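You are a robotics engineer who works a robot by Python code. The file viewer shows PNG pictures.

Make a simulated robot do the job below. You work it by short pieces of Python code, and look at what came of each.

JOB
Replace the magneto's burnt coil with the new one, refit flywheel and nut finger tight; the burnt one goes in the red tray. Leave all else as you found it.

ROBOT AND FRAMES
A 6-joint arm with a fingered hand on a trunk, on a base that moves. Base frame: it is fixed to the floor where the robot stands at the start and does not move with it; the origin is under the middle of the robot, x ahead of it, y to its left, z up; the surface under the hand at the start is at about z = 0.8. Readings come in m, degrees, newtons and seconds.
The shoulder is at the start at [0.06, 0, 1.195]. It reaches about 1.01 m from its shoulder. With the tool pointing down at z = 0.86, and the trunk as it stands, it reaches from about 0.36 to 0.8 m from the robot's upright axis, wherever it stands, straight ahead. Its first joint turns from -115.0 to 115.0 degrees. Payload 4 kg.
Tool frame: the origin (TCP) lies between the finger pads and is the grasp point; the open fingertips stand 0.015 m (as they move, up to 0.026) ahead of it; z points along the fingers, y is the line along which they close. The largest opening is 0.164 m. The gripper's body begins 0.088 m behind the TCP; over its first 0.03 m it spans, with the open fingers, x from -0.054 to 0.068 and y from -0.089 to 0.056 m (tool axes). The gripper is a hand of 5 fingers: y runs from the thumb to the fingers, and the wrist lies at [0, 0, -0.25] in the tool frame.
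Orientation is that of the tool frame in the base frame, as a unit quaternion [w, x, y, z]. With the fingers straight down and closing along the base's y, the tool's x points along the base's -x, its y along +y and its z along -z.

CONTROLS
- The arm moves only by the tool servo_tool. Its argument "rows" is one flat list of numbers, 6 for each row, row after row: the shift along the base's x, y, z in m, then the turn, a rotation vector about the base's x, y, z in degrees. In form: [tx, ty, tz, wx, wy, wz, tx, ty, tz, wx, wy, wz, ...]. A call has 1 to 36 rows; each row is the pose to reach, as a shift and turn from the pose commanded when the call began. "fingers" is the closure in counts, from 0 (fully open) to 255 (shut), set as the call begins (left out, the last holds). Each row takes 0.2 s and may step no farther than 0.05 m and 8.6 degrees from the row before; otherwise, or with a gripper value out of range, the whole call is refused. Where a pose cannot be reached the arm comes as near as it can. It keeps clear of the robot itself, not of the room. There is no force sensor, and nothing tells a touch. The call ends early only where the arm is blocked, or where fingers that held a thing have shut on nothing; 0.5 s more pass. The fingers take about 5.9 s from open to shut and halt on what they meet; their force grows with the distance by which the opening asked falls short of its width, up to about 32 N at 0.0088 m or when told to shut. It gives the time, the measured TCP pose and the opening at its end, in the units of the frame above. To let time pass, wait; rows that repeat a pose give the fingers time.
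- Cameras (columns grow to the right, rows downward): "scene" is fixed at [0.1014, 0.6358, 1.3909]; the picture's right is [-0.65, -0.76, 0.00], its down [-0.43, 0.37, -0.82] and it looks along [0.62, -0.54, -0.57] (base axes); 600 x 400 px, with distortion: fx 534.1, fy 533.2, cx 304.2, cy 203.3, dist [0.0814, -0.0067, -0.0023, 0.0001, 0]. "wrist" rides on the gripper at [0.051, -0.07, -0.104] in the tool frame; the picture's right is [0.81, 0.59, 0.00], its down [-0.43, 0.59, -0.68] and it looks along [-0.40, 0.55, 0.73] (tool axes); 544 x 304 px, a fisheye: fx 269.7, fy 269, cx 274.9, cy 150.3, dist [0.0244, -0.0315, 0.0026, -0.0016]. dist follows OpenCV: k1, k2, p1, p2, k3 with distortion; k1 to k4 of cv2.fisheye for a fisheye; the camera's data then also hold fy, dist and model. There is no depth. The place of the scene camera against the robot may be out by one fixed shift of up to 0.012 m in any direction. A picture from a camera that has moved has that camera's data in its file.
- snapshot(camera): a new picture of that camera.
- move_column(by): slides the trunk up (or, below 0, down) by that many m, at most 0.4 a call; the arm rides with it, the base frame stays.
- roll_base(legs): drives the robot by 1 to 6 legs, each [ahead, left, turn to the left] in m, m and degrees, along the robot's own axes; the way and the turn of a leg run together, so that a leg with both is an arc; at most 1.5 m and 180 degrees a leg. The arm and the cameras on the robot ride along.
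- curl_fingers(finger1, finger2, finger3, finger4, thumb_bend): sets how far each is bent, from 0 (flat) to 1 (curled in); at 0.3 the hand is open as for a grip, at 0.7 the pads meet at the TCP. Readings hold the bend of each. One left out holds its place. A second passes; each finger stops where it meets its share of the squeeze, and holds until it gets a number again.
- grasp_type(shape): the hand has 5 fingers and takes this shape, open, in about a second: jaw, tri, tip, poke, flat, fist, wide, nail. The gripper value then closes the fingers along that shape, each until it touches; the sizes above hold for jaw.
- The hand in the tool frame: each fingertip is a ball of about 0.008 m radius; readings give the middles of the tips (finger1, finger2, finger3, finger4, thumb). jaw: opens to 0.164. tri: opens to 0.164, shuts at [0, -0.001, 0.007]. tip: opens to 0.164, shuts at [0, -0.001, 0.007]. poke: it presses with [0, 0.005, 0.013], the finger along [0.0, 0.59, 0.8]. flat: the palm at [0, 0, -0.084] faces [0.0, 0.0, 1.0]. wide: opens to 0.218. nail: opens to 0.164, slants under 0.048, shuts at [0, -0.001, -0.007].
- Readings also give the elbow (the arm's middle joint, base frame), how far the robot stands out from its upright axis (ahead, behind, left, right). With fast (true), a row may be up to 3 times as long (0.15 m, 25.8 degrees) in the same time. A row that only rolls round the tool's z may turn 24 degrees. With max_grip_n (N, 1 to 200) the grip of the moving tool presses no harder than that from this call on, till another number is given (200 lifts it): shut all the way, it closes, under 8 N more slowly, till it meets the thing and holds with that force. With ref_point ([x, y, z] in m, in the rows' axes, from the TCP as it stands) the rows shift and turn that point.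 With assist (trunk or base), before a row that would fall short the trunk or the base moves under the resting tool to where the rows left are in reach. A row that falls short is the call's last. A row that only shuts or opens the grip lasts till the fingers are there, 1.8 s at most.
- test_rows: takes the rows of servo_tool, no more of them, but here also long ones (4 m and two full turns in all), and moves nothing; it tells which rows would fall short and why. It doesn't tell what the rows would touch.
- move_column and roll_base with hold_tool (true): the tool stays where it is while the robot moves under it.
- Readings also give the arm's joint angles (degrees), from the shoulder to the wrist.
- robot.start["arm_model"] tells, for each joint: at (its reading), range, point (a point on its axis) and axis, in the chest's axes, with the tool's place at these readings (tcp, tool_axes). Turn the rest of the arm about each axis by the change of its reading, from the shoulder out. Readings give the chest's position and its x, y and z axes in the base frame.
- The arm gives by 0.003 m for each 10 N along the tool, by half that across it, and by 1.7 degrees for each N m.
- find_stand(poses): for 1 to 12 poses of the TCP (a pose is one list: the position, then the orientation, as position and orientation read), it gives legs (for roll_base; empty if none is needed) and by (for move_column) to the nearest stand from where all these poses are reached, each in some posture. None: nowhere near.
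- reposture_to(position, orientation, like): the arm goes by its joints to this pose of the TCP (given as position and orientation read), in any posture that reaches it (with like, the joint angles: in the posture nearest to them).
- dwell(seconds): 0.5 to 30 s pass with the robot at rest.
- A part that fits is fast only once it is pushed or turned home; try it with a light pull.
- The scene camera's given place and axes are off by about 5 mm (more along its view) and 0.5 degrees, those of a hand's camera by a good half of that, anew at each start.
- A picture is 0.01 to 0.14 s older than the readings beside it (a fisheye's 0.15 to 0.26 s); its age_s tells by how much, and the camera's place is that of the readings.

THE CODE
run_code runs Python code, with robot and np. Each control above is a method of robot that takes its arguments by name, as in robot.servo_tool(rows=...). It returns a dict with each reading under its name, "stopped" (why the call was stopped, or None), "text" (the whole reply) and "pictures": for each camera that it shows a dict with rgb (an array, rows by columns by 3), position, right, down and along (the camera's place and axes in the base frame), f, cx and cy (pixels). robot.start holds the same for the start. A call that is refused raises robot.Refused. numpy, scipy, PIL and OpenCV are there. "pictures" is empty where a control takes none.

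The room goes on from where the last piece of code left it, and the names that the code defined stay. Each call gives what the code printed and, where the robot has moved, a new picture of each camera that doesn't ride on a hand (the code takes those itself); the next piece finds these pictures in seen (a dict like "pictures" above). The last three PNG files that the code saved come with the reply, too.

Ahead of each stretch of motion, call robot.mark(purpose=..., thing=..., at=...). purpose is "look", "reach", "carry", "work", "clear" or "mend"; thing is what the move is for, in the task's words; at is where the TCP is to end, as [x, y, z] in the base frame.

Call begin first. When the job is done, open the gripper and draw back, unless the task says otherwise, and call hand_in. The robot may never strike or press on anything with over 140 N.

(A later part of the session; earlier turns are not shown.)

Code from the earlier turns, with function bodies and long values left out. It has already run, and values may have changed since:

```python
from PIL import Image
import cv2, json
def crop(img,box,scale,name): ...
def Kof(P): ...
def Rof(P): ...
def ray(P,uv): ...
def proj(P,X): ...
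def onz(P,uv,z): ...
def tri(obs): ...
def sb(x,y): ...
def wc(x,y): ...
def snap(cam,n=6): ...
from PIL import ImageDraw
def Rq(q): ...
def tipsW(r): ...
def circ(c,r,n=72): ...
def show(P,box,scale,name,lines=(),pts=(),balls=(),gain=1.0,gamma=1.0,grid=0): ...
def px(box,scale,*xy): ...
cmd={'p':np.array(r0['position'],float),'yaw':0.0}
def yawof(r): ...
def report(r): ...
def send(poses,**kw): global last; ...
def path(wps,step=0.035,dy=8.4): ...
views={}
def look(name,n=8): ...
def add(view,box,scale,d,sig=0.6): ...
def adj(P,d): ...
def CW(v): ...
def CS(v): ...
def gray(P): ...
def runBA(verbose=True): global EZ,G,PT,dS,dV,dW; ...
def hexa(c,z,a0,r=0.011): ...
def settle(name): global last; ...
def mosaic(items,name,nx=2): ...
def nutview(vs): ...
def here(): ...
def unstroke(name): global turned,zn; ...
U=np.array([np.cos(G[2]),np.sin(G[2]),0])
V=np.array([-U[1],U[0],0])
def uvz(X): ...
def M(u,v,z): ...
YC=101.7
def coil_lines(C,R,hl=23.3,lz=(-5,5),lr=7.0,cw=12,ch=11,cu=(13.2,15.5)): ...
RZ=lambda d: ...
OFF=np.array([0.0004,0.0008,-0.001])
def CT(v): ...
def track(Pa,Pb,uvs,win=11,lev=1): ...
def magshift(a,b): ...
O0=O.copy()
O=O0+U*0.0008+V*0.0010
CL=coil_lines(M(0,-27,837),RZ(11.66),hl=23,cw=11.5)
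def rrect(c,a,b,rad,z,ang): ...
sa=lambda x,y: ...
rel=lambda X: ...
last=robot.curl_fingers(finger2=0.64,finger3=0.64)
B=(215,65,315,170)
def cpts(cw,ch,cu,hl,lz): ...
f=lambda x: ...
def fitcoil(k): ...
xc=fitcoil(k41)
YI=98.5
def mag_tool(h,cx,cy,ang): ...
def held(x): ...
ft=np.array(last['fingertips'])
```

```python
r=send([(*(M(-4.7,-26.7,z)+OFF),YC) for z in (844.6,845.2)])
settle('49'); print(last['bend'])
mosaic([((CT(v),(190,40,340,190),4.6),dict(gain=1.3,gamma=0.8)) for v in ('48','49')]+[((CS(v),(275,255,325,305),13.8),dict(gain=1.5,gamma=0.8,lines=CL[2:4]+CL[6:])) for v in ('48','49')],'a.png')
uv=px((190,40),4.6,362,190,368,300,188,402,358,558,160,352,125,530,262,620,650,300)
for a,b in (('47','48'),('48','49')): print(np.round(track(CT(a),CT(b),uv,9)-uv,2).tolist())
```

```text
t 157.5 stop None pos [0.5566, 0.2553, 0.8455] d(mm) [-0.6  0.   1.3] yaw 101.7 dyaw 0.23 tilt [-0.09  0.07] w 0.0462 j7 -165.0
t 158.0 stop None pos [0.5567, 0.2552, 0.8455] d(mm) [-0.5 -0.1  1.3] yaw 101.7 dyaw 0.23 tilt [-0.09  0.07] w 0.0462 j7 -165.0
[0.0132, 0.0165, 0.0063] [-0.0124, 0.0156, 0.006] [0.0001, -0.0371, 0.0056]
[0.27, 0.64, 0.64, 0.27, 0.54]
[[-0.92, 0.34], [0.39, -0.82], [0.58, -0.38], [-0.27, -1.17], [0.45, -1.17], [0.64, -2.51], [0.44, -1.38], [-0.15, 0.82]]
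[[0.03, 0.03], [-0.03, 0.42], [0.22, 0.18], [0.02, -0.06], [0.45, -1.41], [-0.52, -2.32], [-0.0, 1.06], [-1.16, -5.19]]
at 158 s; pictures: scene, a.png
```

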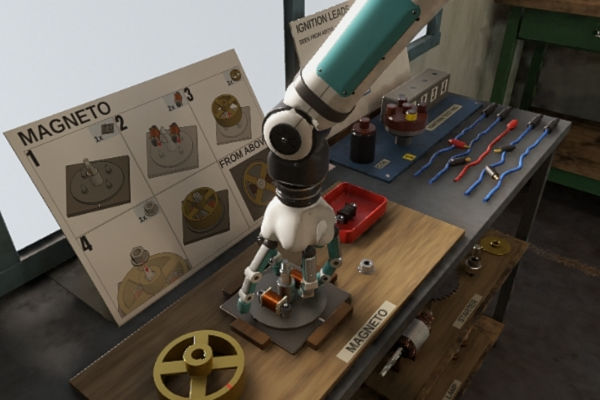

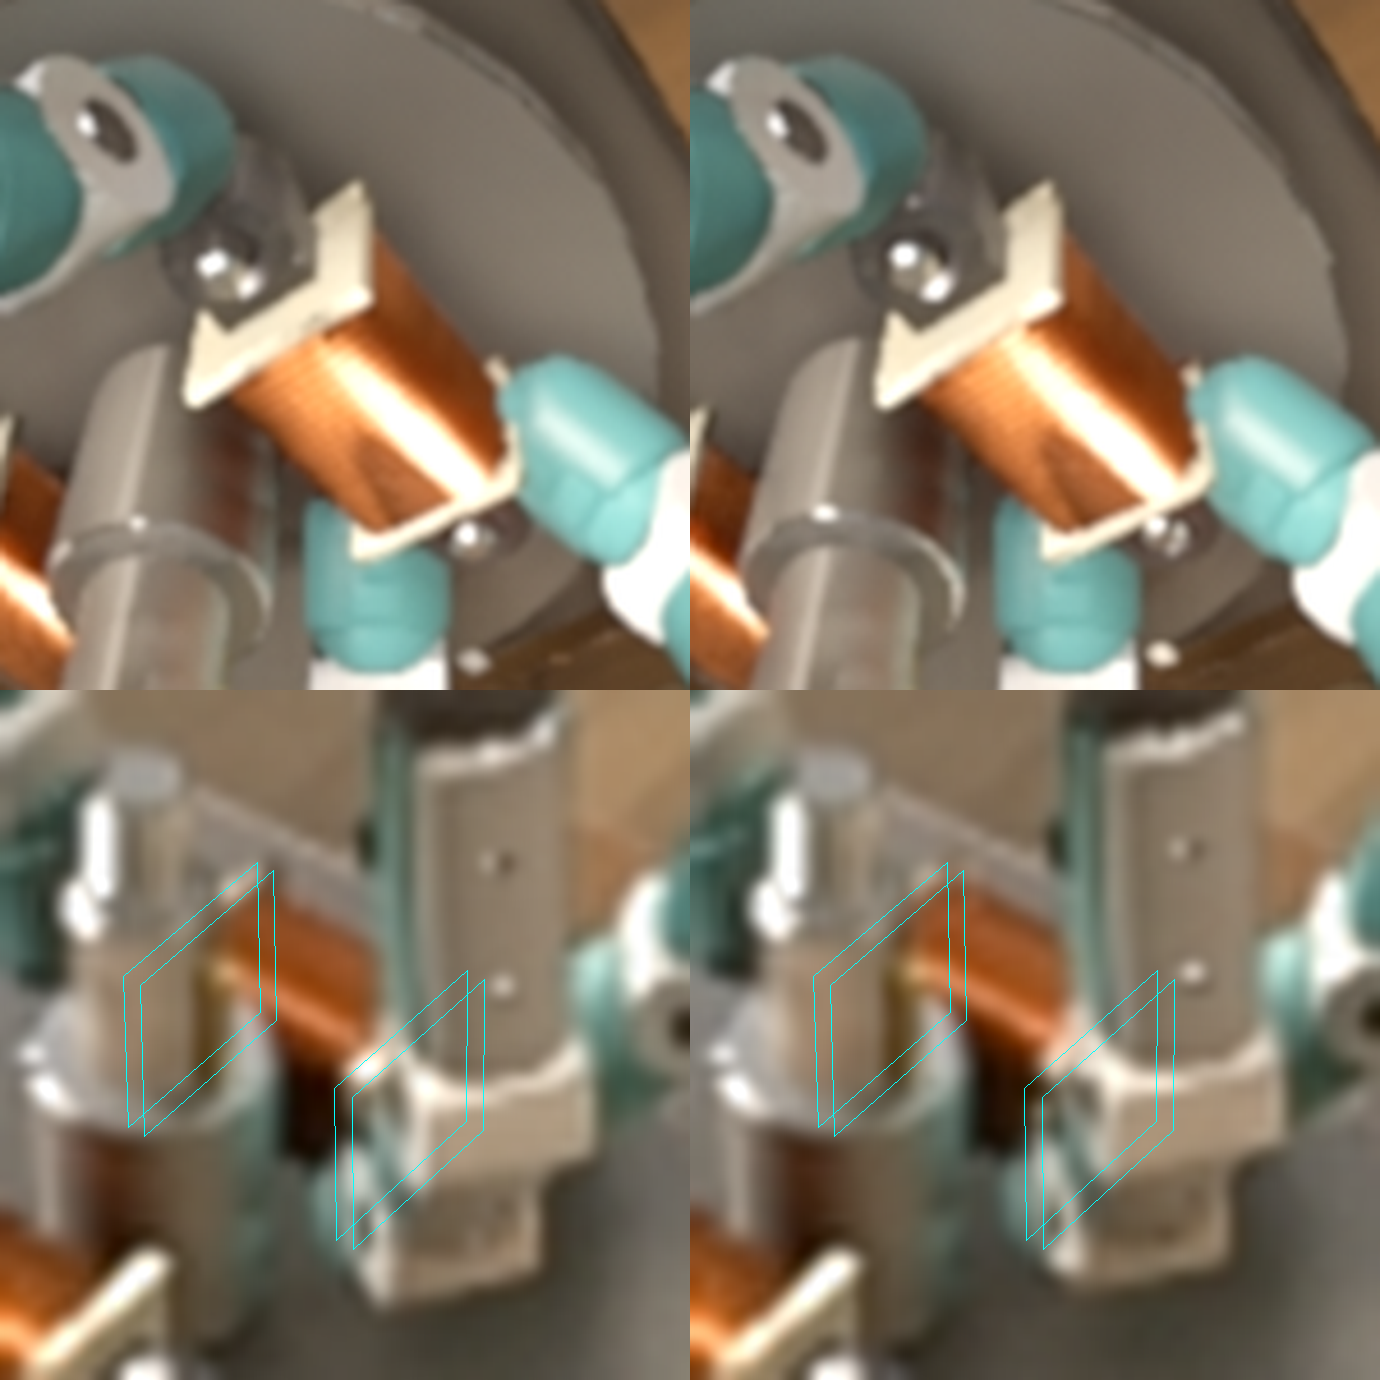

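```python
r=send([(*(M(-4.7,-26.9,z)+OFF),YC) for z in (845.3,845.5,845.8,846.5,848,849.5,851)],max_grip_n=1.3)
settle('50'); print(last['bend'])
mosaic([((CT(v),(190,40,340,190),4.6),dict(gain=1.3,gamma=0.8)) for v in ('49','50')]+[((CS(v),(275,255,325,305),13.8),dict(gain=1.5,gamma=0.8,lines=CL[2:4]+CL[6:])) for v in ('49','50')],'a.png')
```

```text
t 159.9 stop None pos [0.5566, 0.2531, 0.8496] d(mm) [-0.6 -2.  -0.4] yaw 101.7 dyaw 0.07 tilt [-0.07 -0.09] w 0.0453 j7 -164.9
t 160.4 stop None pos [0.5567, 0.2533, 0.8497] d(mm) [-0.5 -1.8 -0.3] yaw 101.7 dyaw 0.07 tilt [-0.07 -0.09] w 0.0451 j7 -164.9
[0.0131, 0.0174, 0.0066] [-0.0141, 0.0184, 0.0079] [-0.0002, -0.0407, 0.0071]
[0.11, 0.63, 0.62, 0.1, 0.54]
at 160 s; pictures: scene, a.png
```

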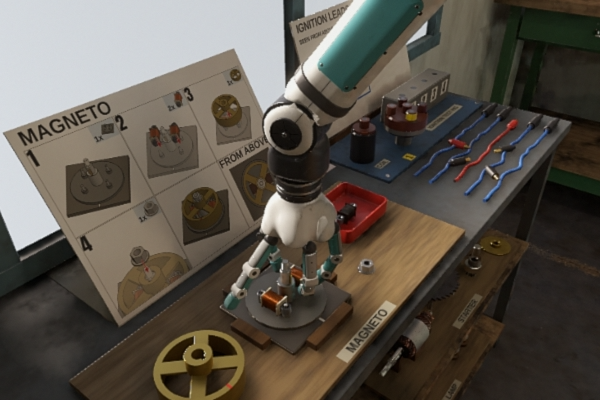

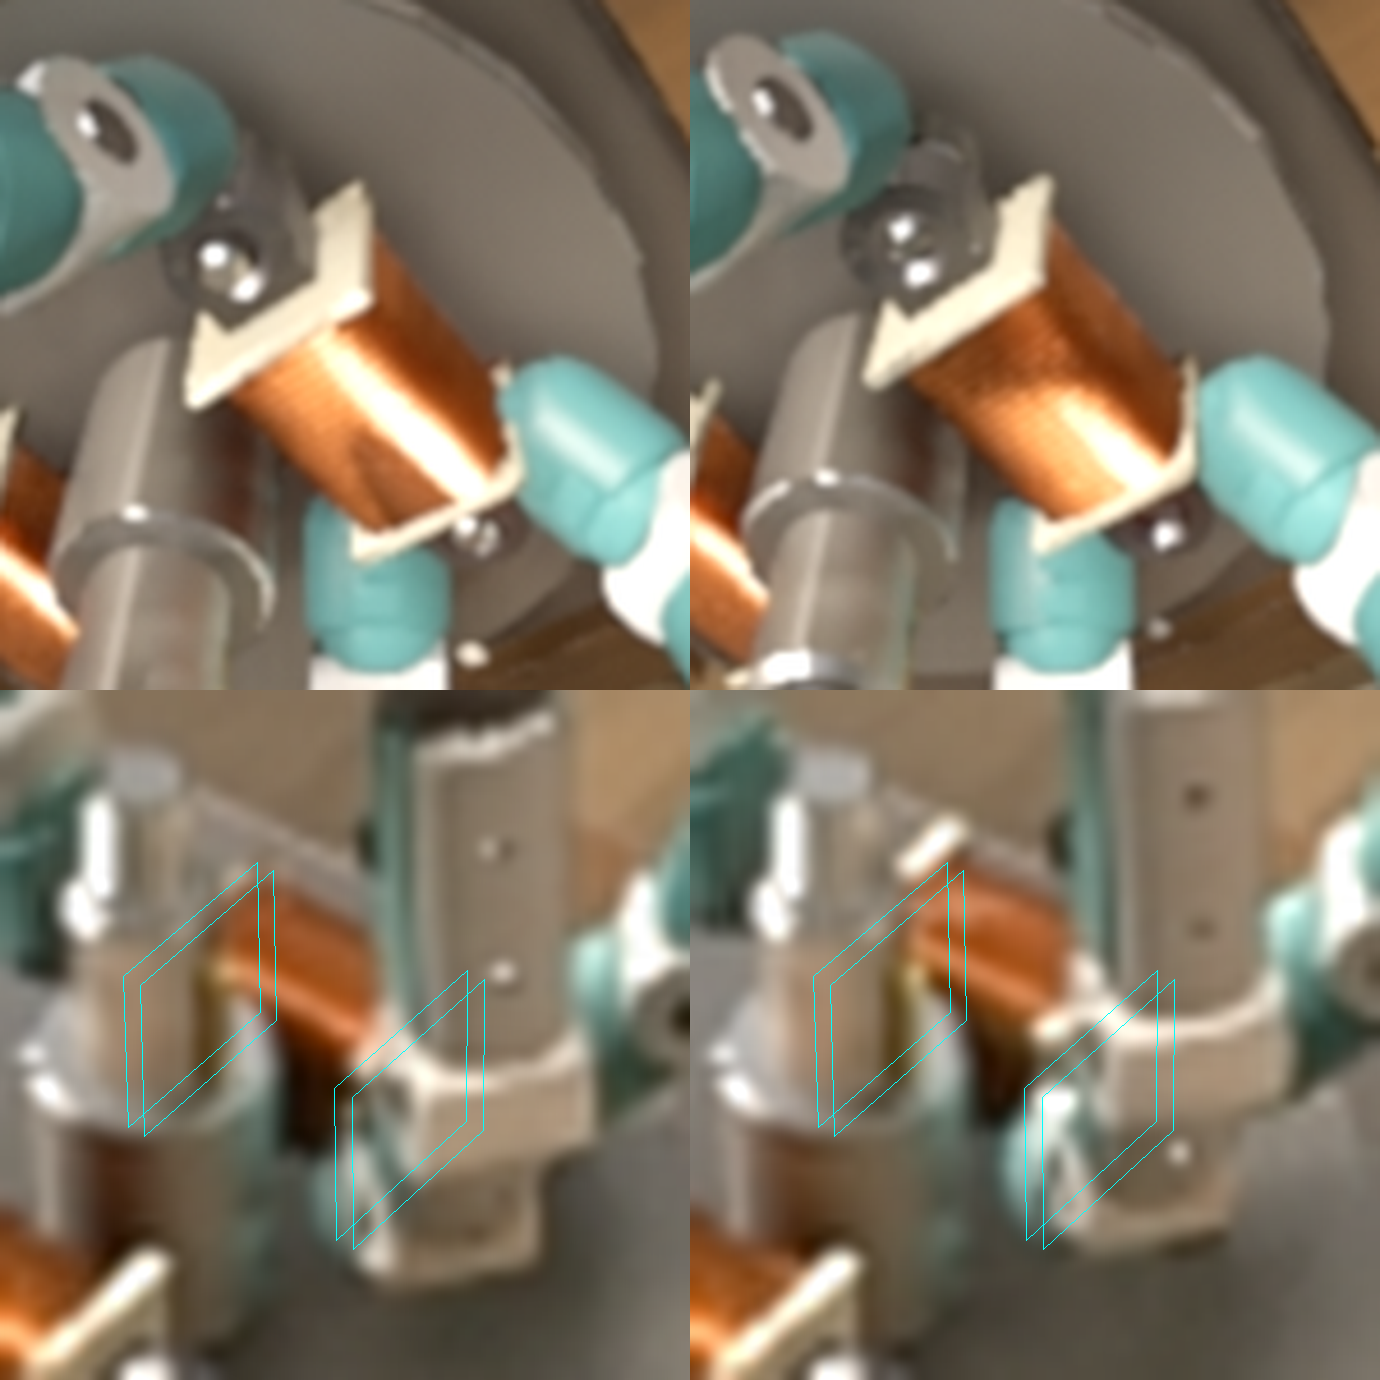

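```python
r=send([(*(M(-4.7,-26.9,z)+OFF),YC) for z in (851.5,852.5,854,856.5,859)],max_grip_n=13)
settle('51'); print(last['bend'])
show(CT('51'),B,11,'c.png',gain=1.0)
show(CT('51'),(180,10,350,215),6,'b.png',gain=1.3,gamma=0.85,lines=mag_tool(0.8592,0,-4.5,0)[6:]+held(np.array([0,-4.5,6,0,0,0])))
```

```text
t 161.9 stop None pos [0.5567, 0.2539, 0.8591] d(mm) [-0.5 -1.2  1.1] yaw 101.7 dyaw 0.07 tilt [-0.07 -0.09] w 0.0452 j7 -164.9
t 162.4 stop None pos [0.5567, 0.254, 0.8589] d(mm) [-0.5 -1.1  0.9] yaw 101.7 dyaw 0.07 tilt [-0.07 -0.09] w 0.0452 j7 -164.9
[0.0131, 0.0176, 0.0072] [-0.0133, 0.0169, 0.0069] [-0.0005, -0.0391, 0.0063]
[0.25, 0.64, 0.63, 0.19, 0.54]
at 162 s; pictures: scene, c.png, b.png
```

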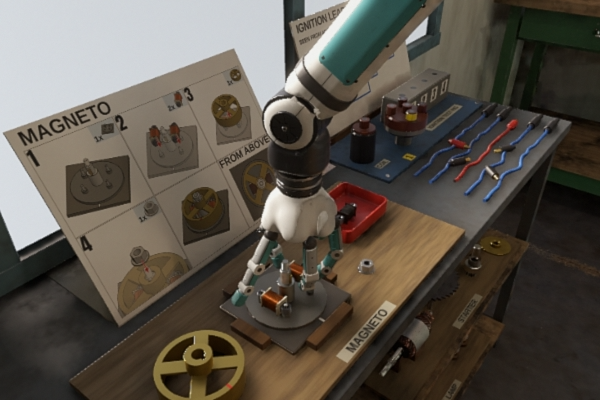

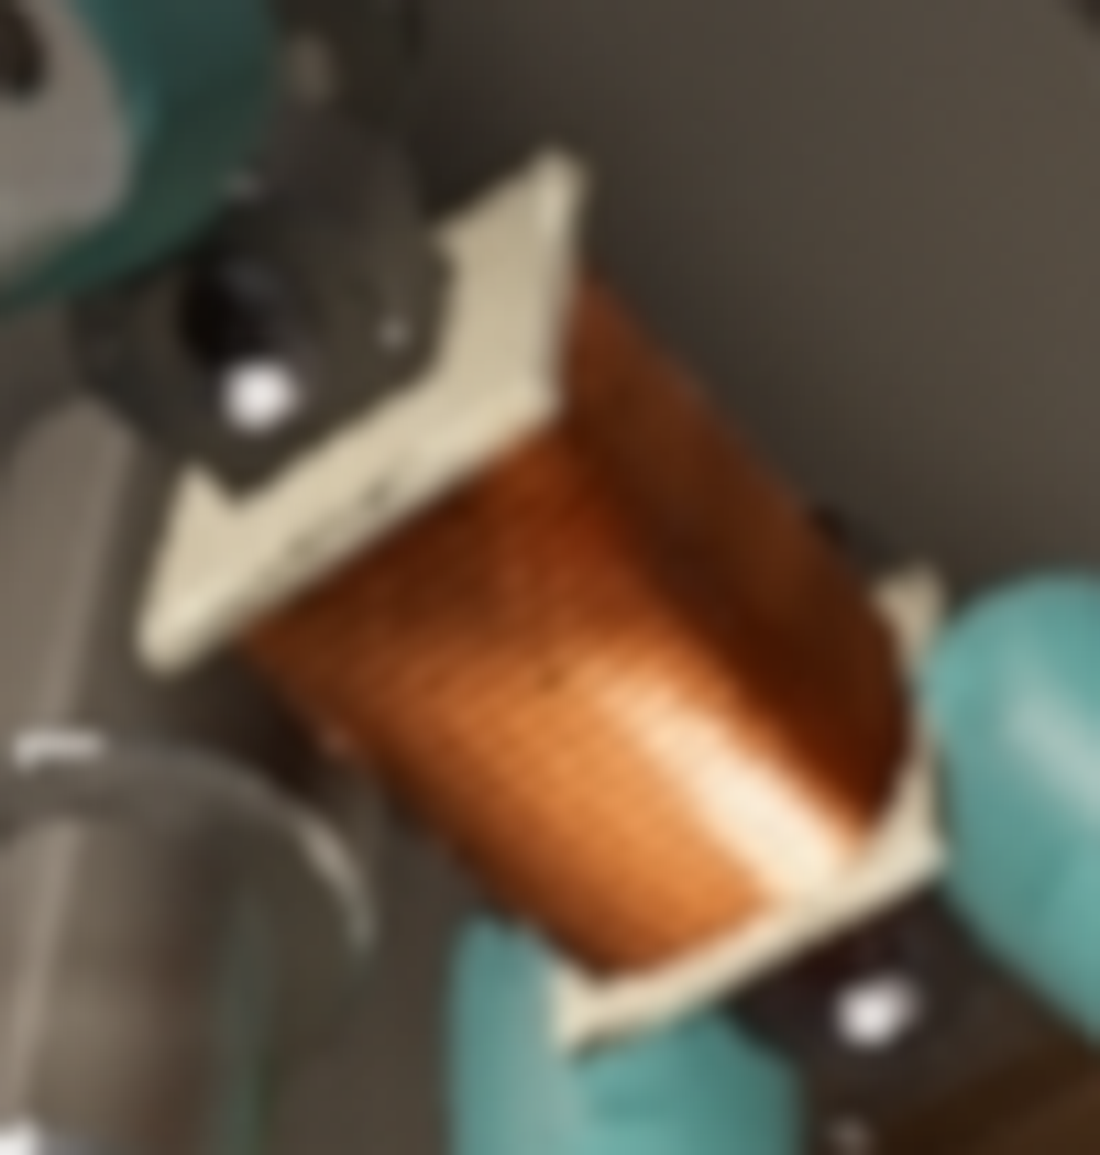

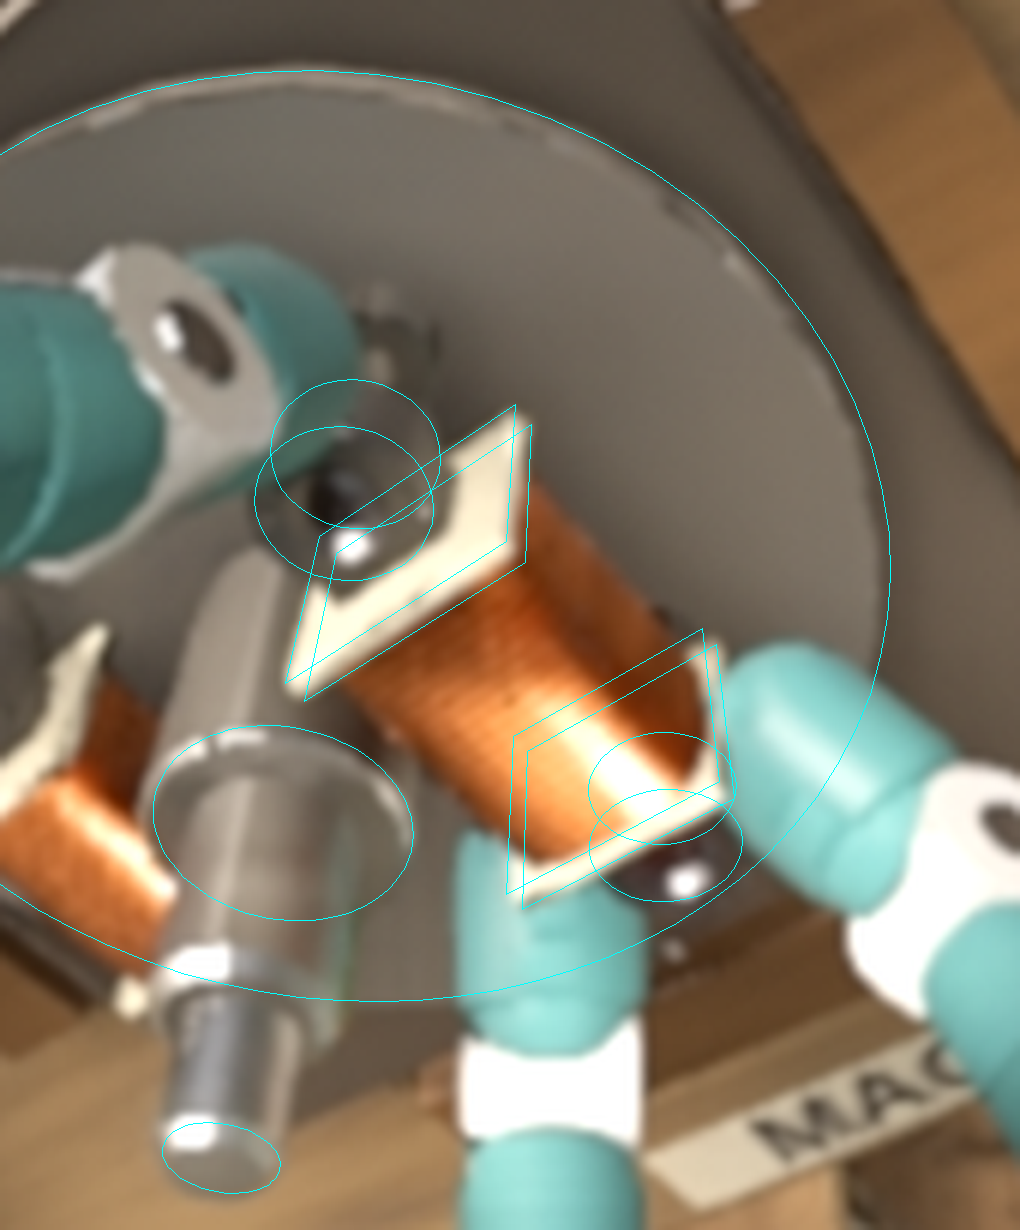

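```python
r=send([(*(M(-4.7,-26.8,z)+OFF),YC) for z in (857,854.5,852,849,846)])
r=send([(*(M(-4.7,-26.8,z)+OFF),YC) for z in (844,842,840,838,836,834.5)],max_grip_n=28)
settle('52'); print(last['bend'])
mosaic([((CT(v),(190,40,340,190),4.6),dict(gain=1.3,gamma=0.8)) for v in ('47','52')]+[((CS(v),(275,255,325,305),13.8),dict(gain=1.5,gamma=0.8,lines=CL[2:4]+CL[6:])) for v in ('47','52')],'a.png')
```

```text
t 163.8 stop None pos [0.5579, 0.2526, 0.8467] d(mm) [ 0.7 -2.6  1.7] yaw 101.7 dyaw 0.07 tilt [0. 0.] w 0.0451 j7 -164.7
t 165.4 stop None pos [0.5576, 0.2527, 0.8419] d(mm) [ 0.4 -2.5  8.4] yaw 101.7 dyaw -0.09 tilt [0.07 0.09] w 0.0461 j7 -164.7
t 165.9 stop None pos [0.5574, 0.2524, 0.8417] d(mm) [ 0.2 -2.8  8.2] yaw 101.7 dyaw -0.09 tilt [0.07 0.09] w 0.0465 j7 -164.7
[0.0115, 0.0157, 0.0064] [-0.0127, 0.0166, 0.0071] [-0.0008, -0.0372, 0.0052]
[0.26, 0.65, 0.64, 0.28, 0.54]
at 166 s; pictures: scene, a.png
```

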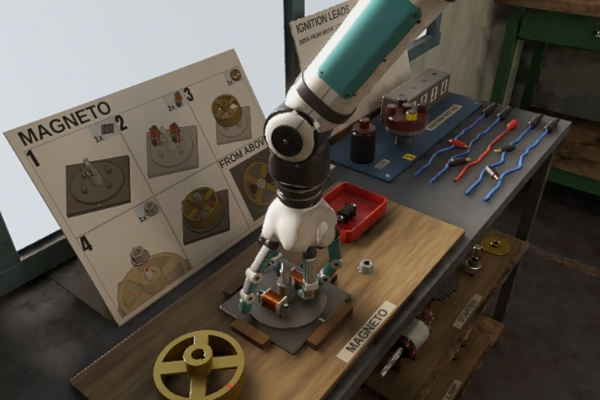

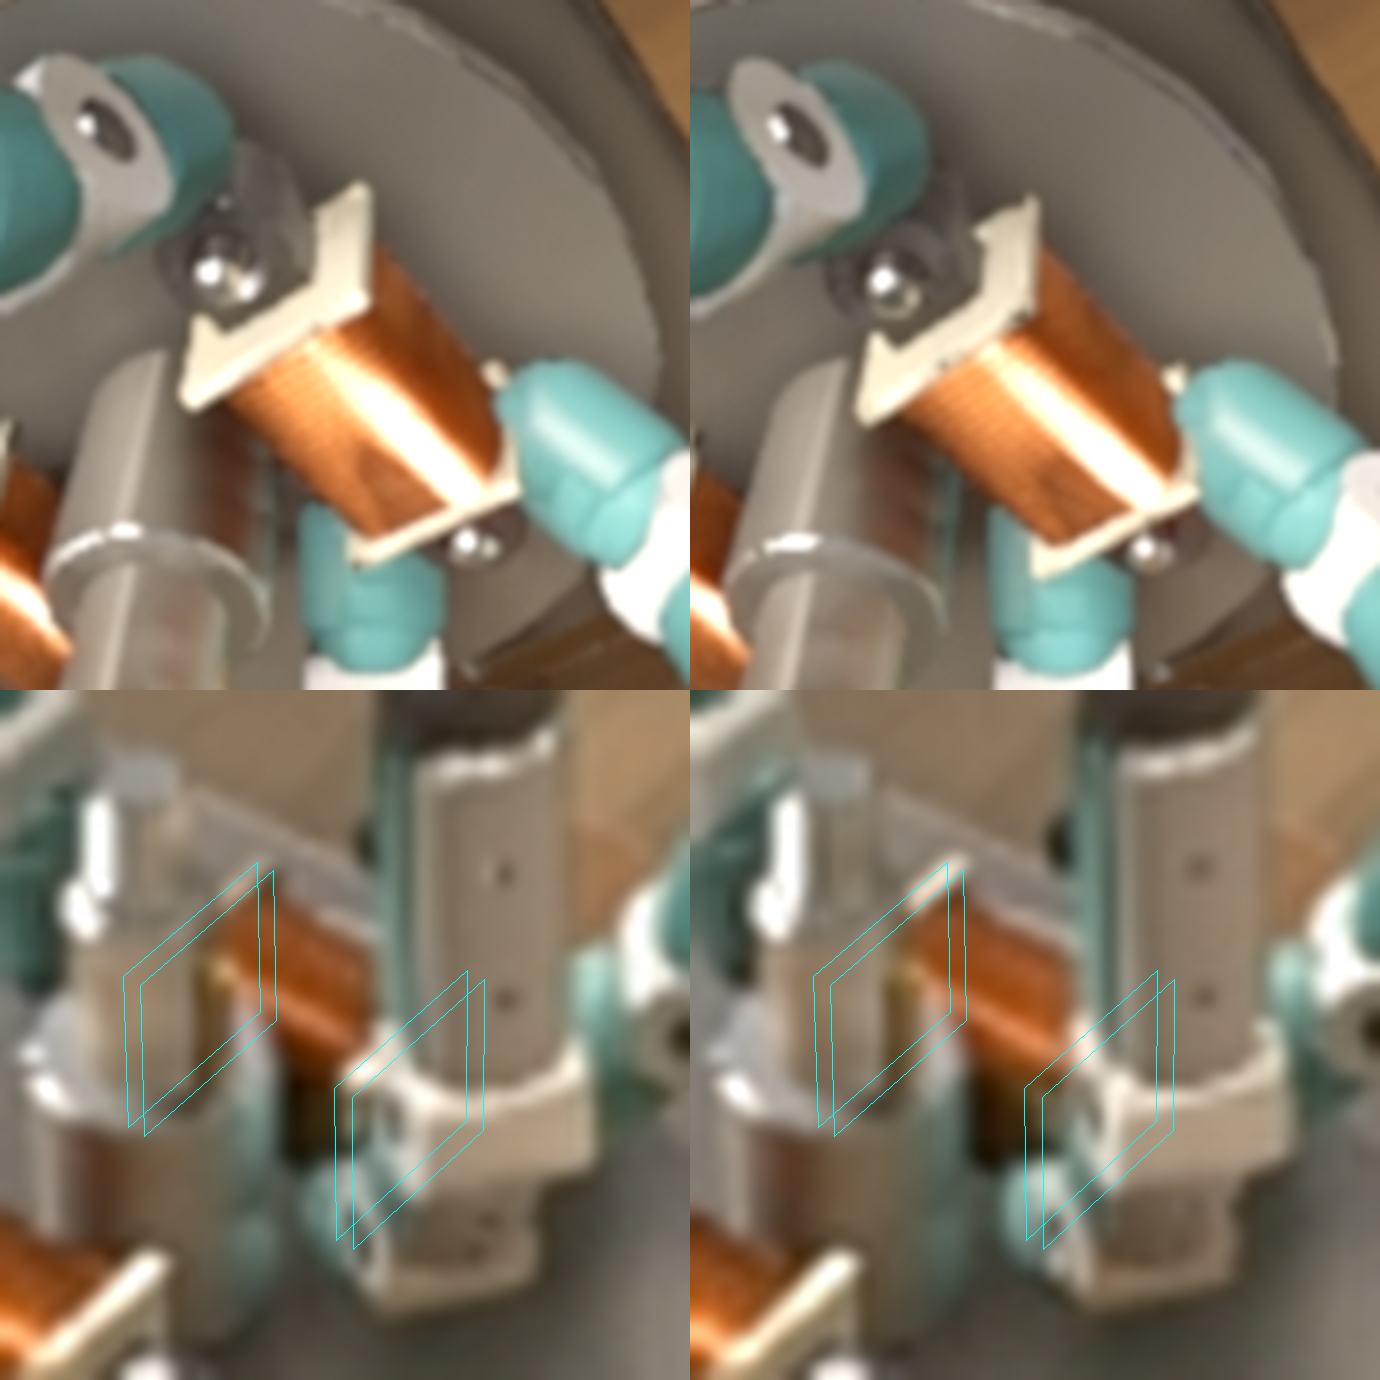

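```python
r=send([(*(M(-4.7,-26.8,z)+OFF),YC) for z in (838,841)])
r=send([(*(M(-4.7,-26.6,z)+OFF),YC) for z in (841.3,841.8,842.5,843.3,844.3,845.5,847,848.5)],max_grip_n=1.3)
settle('53'); print(last['bend'])
mosaic([((CT(v),(190,40,340,190),4.6),dict(gain=1.3,gamma=0.8)) for v in ('52','53')]+[((CS(v),(275,255,325,305),13.8),dict(gain=1.5,gamma=0.8,lines=CL[2:4]+CL[6:])) for v in ('52','53')],'a.png')
```

```text
t 166.6 stop None pos [0.5567, 0.2523, 0.8418] d(mm) [-0.5 -2.9  1.8] yaw 101.7 dyaw -0.18 tilt [0. 0.] w 0.0464 j7 -164.6
t 168.6 stop None pos [0.5559, 0.2545, 0.848] d(mm) [-1.2 -0.9  0.5] yaw 101.7 dyaw 0.07 tilt [-0.14 -0.18] w 0.0445 j7 -164.8
t 169.1 stop None pos [0.556, 0.2544, 0.8479] d(mm) [-1.1 -1.   0.4] yaw 101.7 dyaw 0.07 tilt [-0.14 -0.18] w 0.0445 j7 -164.8
[0.0139, 0.0169, 0.0068] [-0.0139, 0.0167, 0.0064] [-0.0008, -0.0407, 0.0071]
[0.11, 0.63, 0.63, 0.11, 0.54]
at 169 s; pictures: scene, a.png
```

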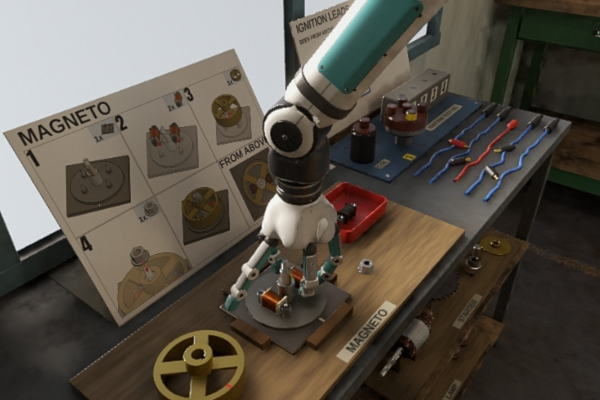

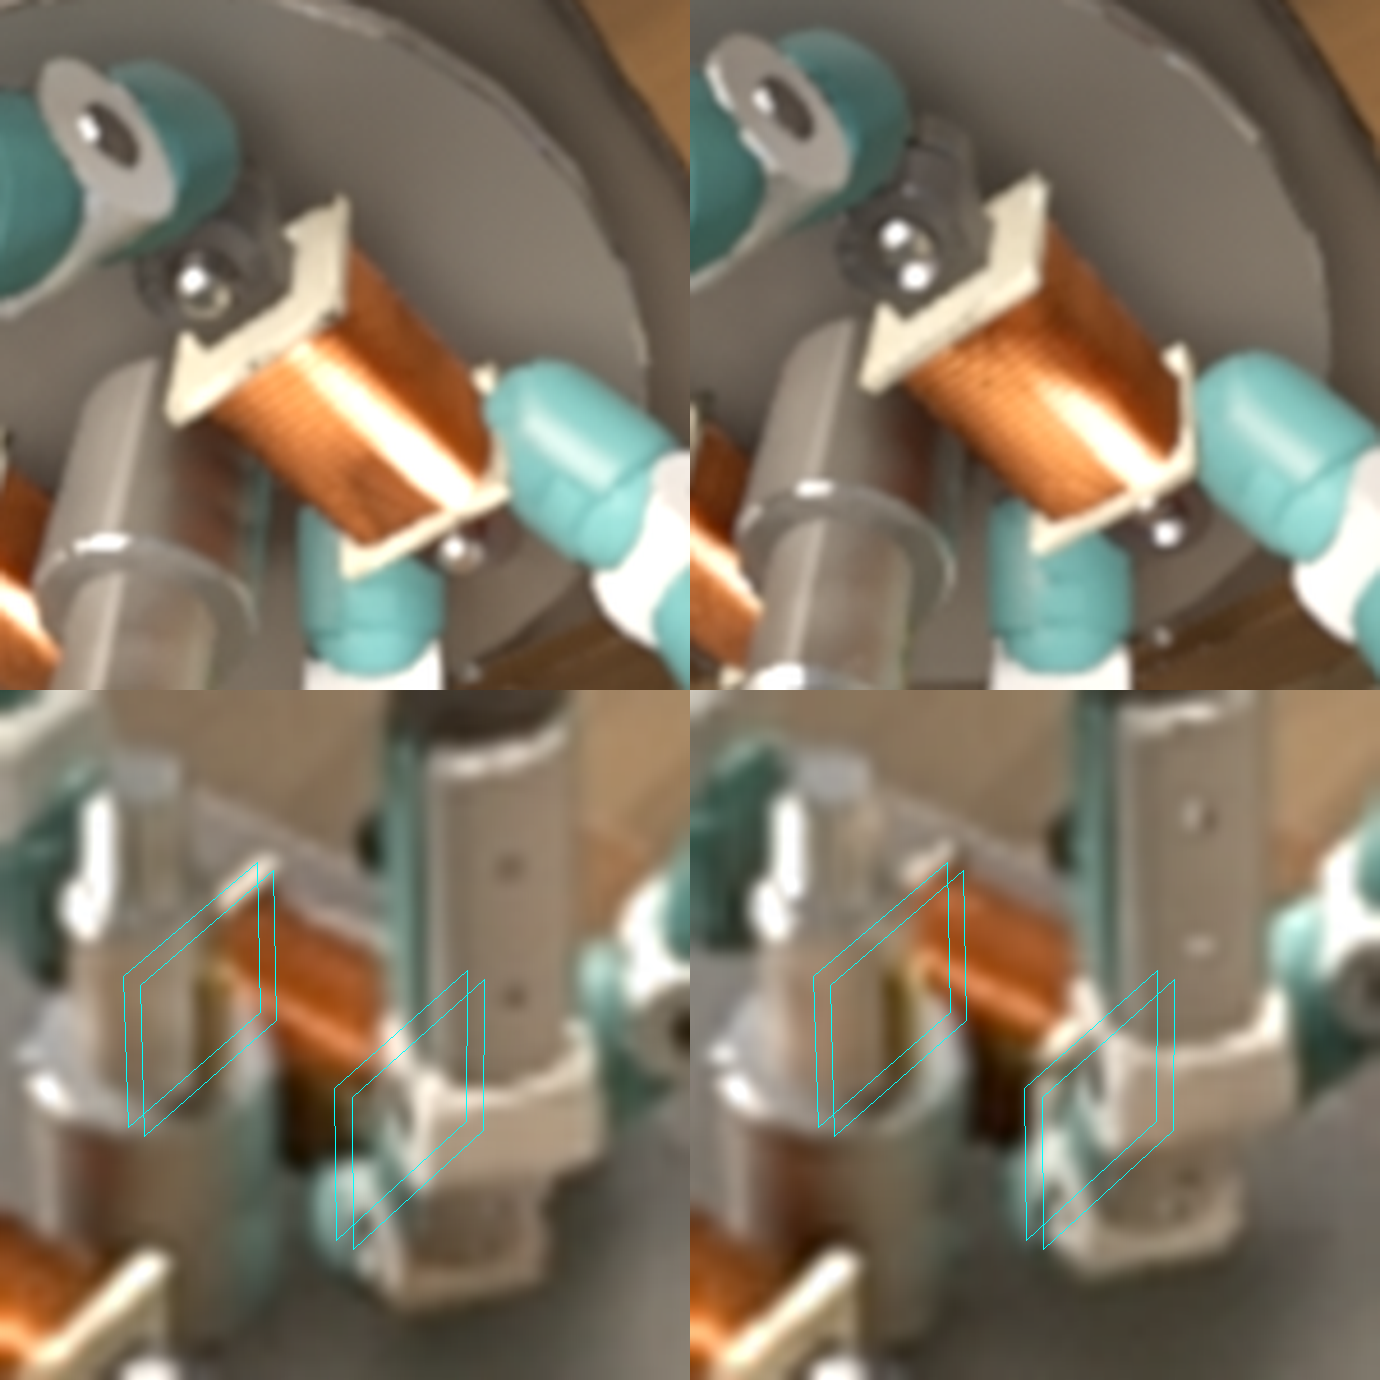

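```python
def rectify(P,Mf,ur,vr,z,sc=10,gain=1.5,gamma=0.7):
    uu,vv=np.meshgrid(np.arange(ur[0],ur[1],1/sc),np.arange(vr[0],vr[1],1/sc),indexing='ij')
    X=Mf+U*uu.reshape(-1,1)/1000+V*vv.reshape(-1,1)/1000+[0,0,z/1000]
    m=proj(P,X).astype(np.float32).reshape(*uu.shape,2)
    a=cv2.remap(P['rgb'].astype(np.float32),m[...,0],m[...,1],cv2.INTER_CUBIC)
    return np.clip(255*(np.clip(a,0,255)*gain/255)**gamma,0,255).astype(np.uint8)[::-1,::-1]
def strip(vs,name):
    ims=[]
    for v in vs:
        im=Image.fromarray(rectify(CW(v),O0 if int(v)<30 else O,(-36,36),(-43,-11),841,9).copy()); ImageDraw.Draw(im).text((3,3),v,fill=(255,255,0)); ims.append(np.array(im))
    Image.fromarray(np.vstack([np.hstack(ims[:5]),np.hstack(ims[5:])])).save(name)
strip(['24','25','26','27','28','29','30','32','33','34'],'a.png')
strip(['44','45','46','47','48','49','50','51','52','53'],'b.png')
```

```text
at 169 s; pictures: a.png, b.png
```

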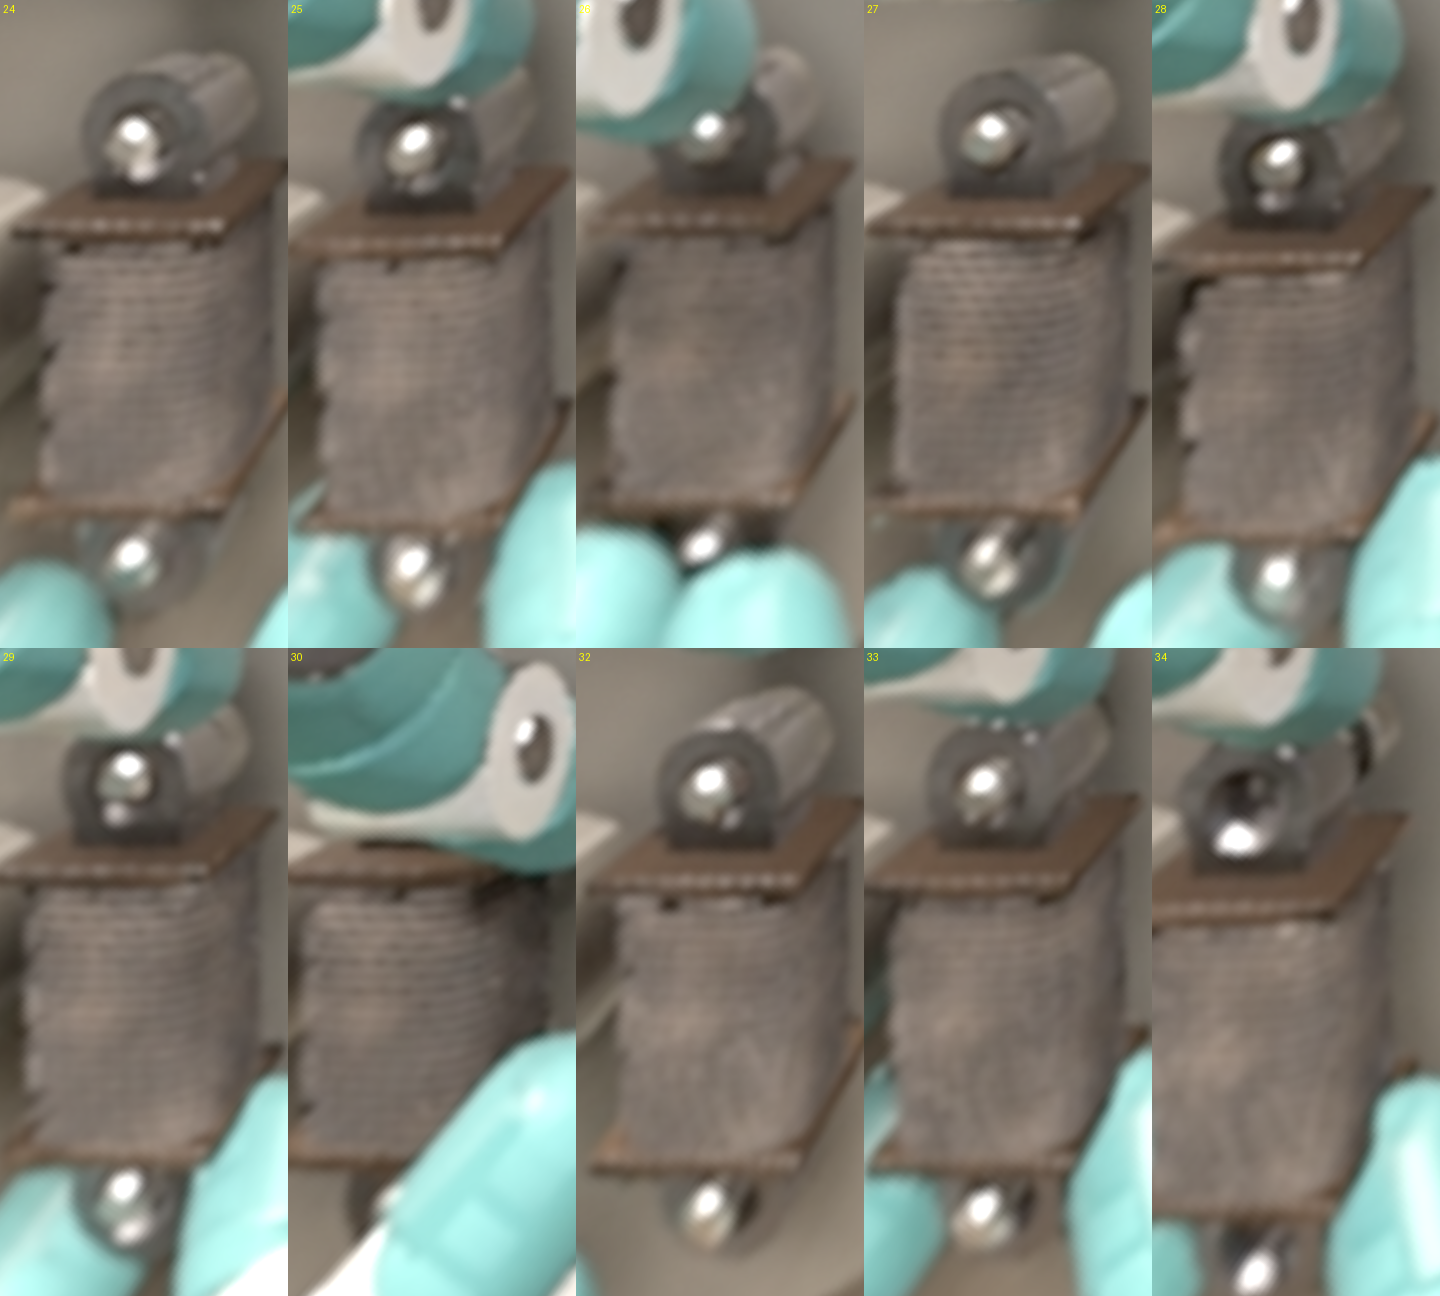

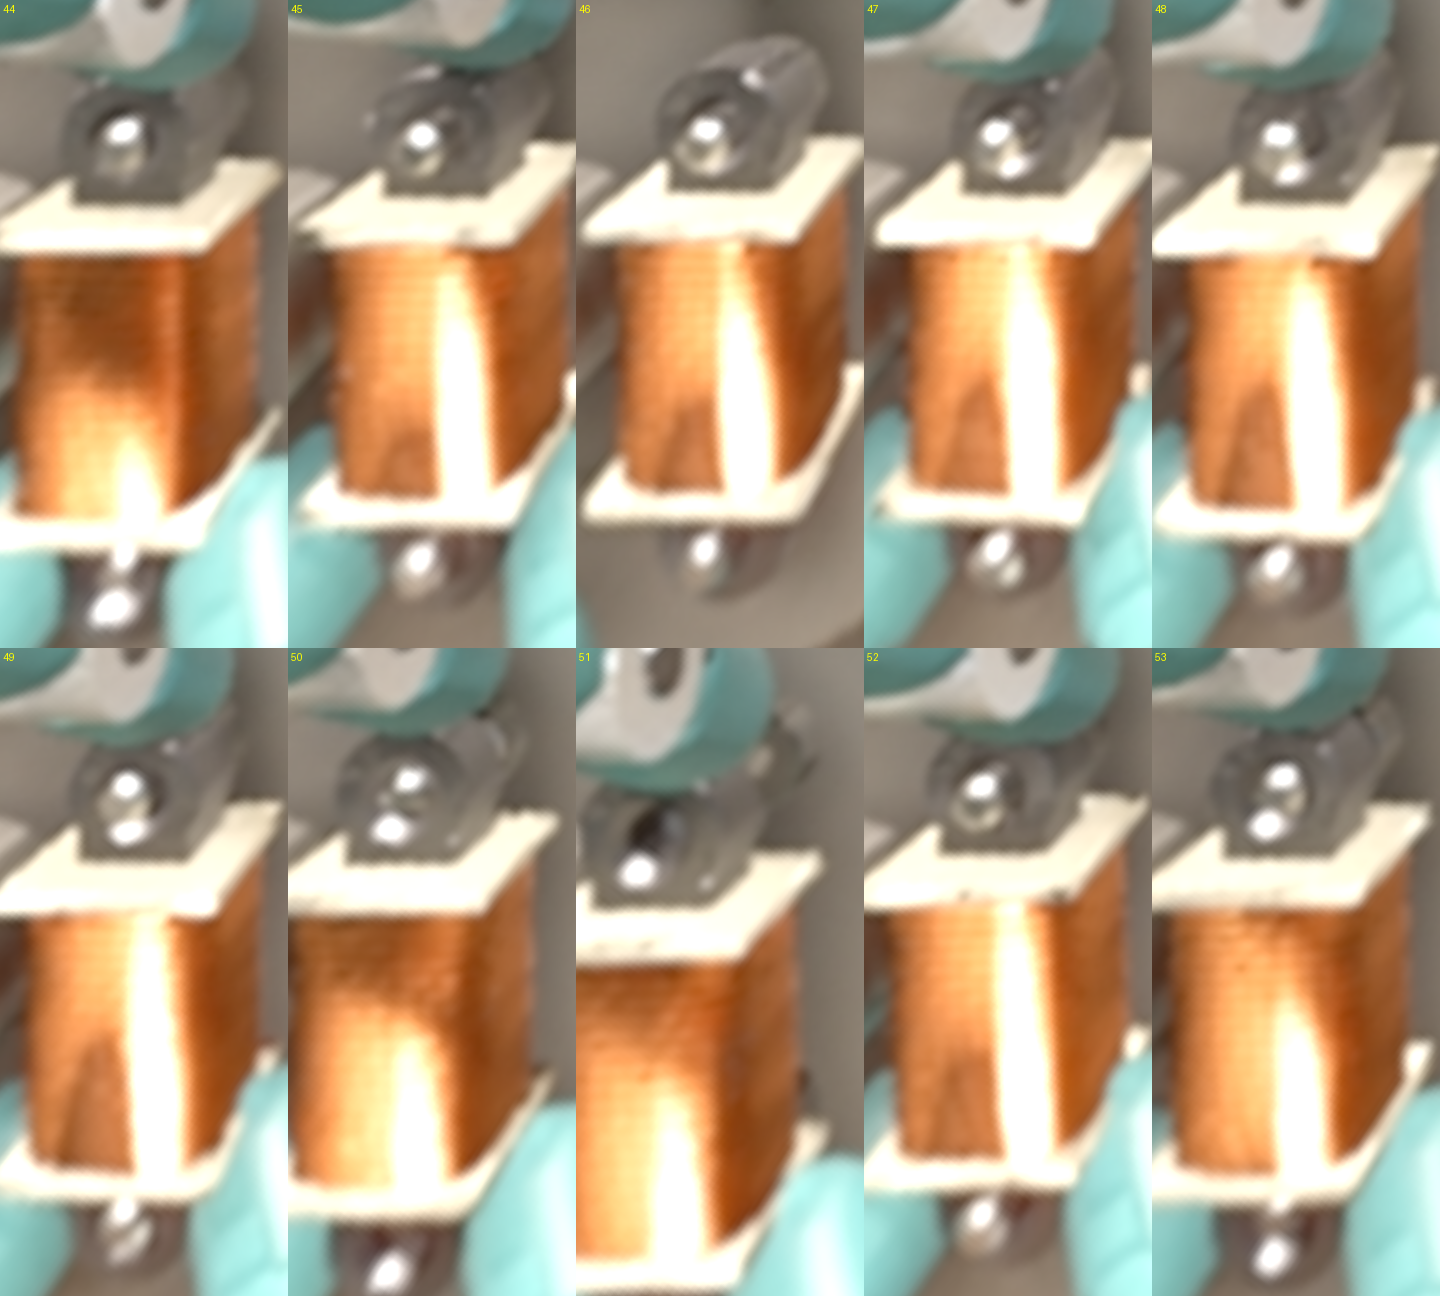

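```python
r=send([(*(M(-4.7,-26.7,z)+OFF),YC) for z in (849,850,852,855,857.5,859)],max_grip_n=13)
settle('54')
show(CT('54'),(180,10,350,215),5,'b.png',gain=1.3,gamma=0.85,lines=mag_tool(0.8592,0,-4.5,0)[6:]+held(np.array([0,-4.5,6,0,0,0])))
```

```text
t 170.8 stop None pos [0.5561, 0.253, 0.858] d(mm) [-1.1 -2.3  0. ] yaw 101.7 dyaw 0.07 tilt [-0.14 -0.18] w 0.044 j7 -164.9
t 171.3 stop None pos [0.5564, 0.2528, 0.8592] d(mm) [-0.8 -2.5  1.2] yaw 101.7 dyaw 0.07 tilt [-0.14 -0.18] w 0.044 j7 -164.9
[0.0122, 0.0153, 0.0066] [-0.0139, 0.0167, 0.0064] [-0.0003, -0.0389, 0.0063]
at 171 s; pictures: scene, b.png
```

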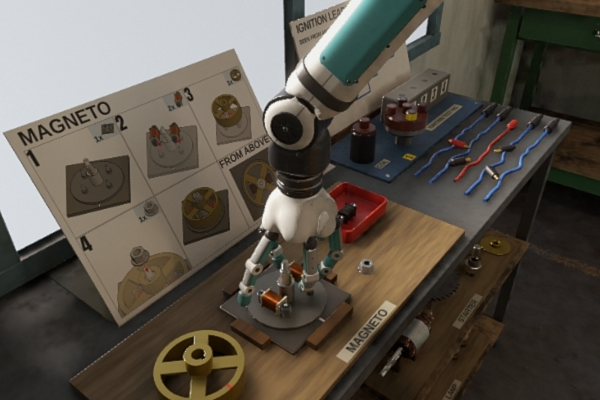

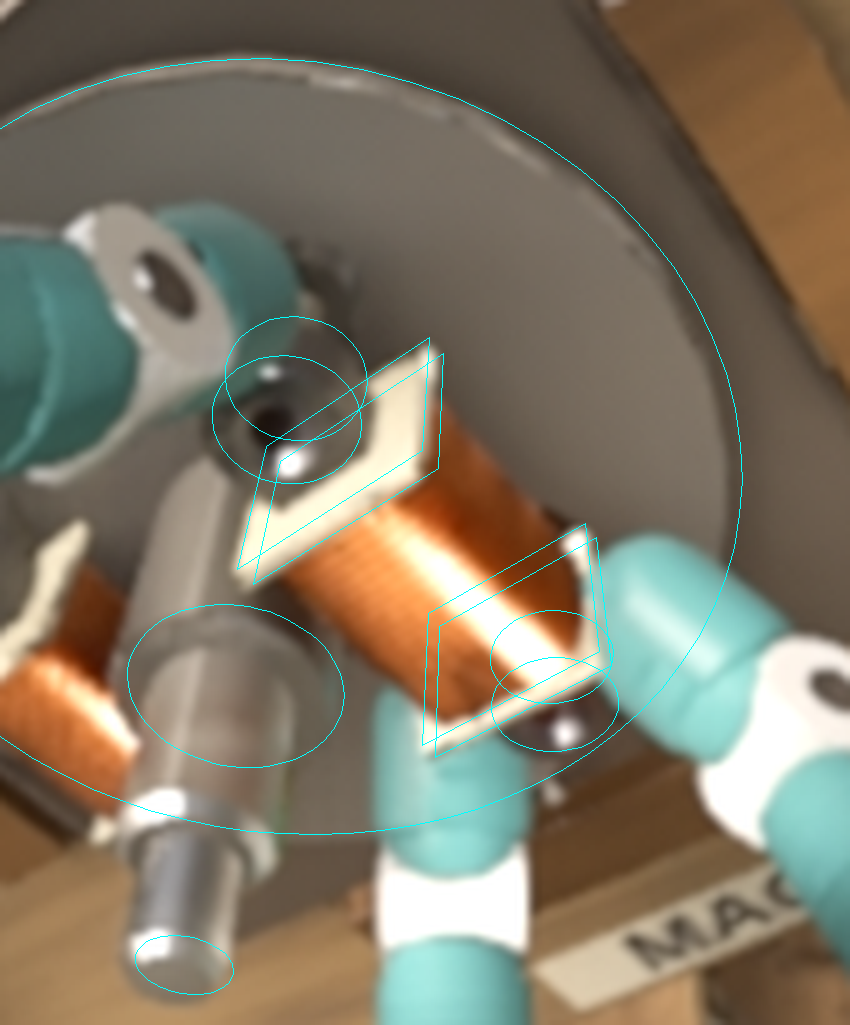

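```python
r=send([(*(M(-4.7,-26.6,z)+OFF),YC) for z in (857,854.5,852,849,846)])
assert r['position'][2]<0.8485
r=send([(*(M(-4.7,v,z)+OFF),YC) for v,z in ((-26.6,844),(-26.5,842),(-26.1,839.5),(-25.7,837),(-25.4,834.5),(-25.1,832.5))],max_grip_n=28)
print(last['fingertips'])
robot.mark(purpose='clear',thing='new coil',at=[float(x) for x in M(-8,-27,915)])
r=send([(*(M(-4.7,v,z)+OFF),YC) for v,z in ((-25.8,837),(-26.4,840.3))])
r=send([here()],fingers=132); print(last['fingertips'])
r=send(path([(*(M(-4.7,-27,865)+OFF),YC,0.012),(*(M(-8,-27,915)+OFF),YC,0.025)]))
settle('55')
CL2=coil_lines(M(0,-27,837),RZ(11.66),hl=22.5,cw=11,lz=(-4,4))+coil_lines(M(0,27,837),RZ(11.66),hl=22.5,cw=11,lz=(-4,4))
mosaic([((CS(v),(250,255,330,325),9),dict(gain=1.5,gamma=0.8,lines=CL2)) for v in ('31','55')]+[((CS(v),(250,255,330,325),9),dict(gain=1.5,gamma=0.8)) for v in ('31','55')],'a.png')
show(CW('55'),(160,0,400,170),5,'b.png',gain=1.3,gamma=0.8)
magshift('31','55')
```

```text
t 172.9 stop None pos [0.5566, 0.2534, 0.8457] d(mm) [-0.5 -2.   0.7] yaw 101.7 dyaw 0.07 tilt [-0.14 -0.18] w 0.0444 j7 -164.8
t 174.6 stop None pos [0.5582, 0.2544, 0.8398] d(mm) [ 1.4 -2.4  8.3] yaw 101.7 dyaw -0.25 tilt [0. 0.] w 0.0445 j7 -164.4
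[[0.0883, -0.0293, 0.0049], [0.0128, 0.0157, 0.0061], [-0.0122, 0.0174, 0.0052], [-0.0902, -0.0289, 0.0047], [0.0004, -0.0389, 0.0057]]
t 175.3 stop None pos [0.5566, 0.2531, 0.8437] d(mm) [-0.5 -2.5  4.4] yaw 101.7 dyaw -0.25 tilt [-0.07 -0.09] w 0.0447 j7 -164.5
t 177.8 stop None pos [0.5592, 0.2532, 0.8401] d(mm) [ 2.1 -2.4  0.8] yaw 101.7 dyaw 0.07 tilt [-0.09  0.07] w 0.0704 j7 -164.9
[[0.1104, -0.0357, -0.0075], [0.0241, 0.0332, 0.0061], [-0.0248, 0.0332, 0.0051], [-0.1101, -0.035, -0.0084], [0.0001, -0.0413, 0.0068]]
t 179.7 stop None pos [0.5525, 0.2523, 0.9146] d(mm) [-1.5 -2.   0.6] yaw 101.7 dyaw 0.07 tilt [-0.16 -0.02] w 0.0785 j7 -164.7
t 180.2 stop None pos [0.5525, 0.2522, 0.9146] d(mm) [-1.5 -2.1  0.6] yaw 101.7 dyaw 0.07 tilt [-0.16 -0.02] w 0.0785 j7 -164.7
[0.0272, 0.038, 0.0066] [-0.0278, 0.0377, 0.0076] [0.0008, -0.0481, 0.0075]
[-23.  27. 843.] [-0.1  0.1]
[ 23.  27. 843.] [0. 0.]
[-14.  27. 845.] [-0.3  0.1]
[ 14.  20. 848.] [0.  0.8]
[-70.  70. 820.] [-0.1 -0.3]
[ 70.  70. 820.] [0.  0.1]
[-70. -70. 820.] [-0.2  0.1]
[  0.   0. 890.] [-0.1  0.1]
[  0.   0. 857.] [-0.5  0. ]
[-63.   0. 820.] [0.2 0. ]
[-23. -27. 843.] [0.1 0.1]
[-14. -38. 848.] [-2.4 11.4]
at 180 s; pictures: scene, a.png, b.png
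```

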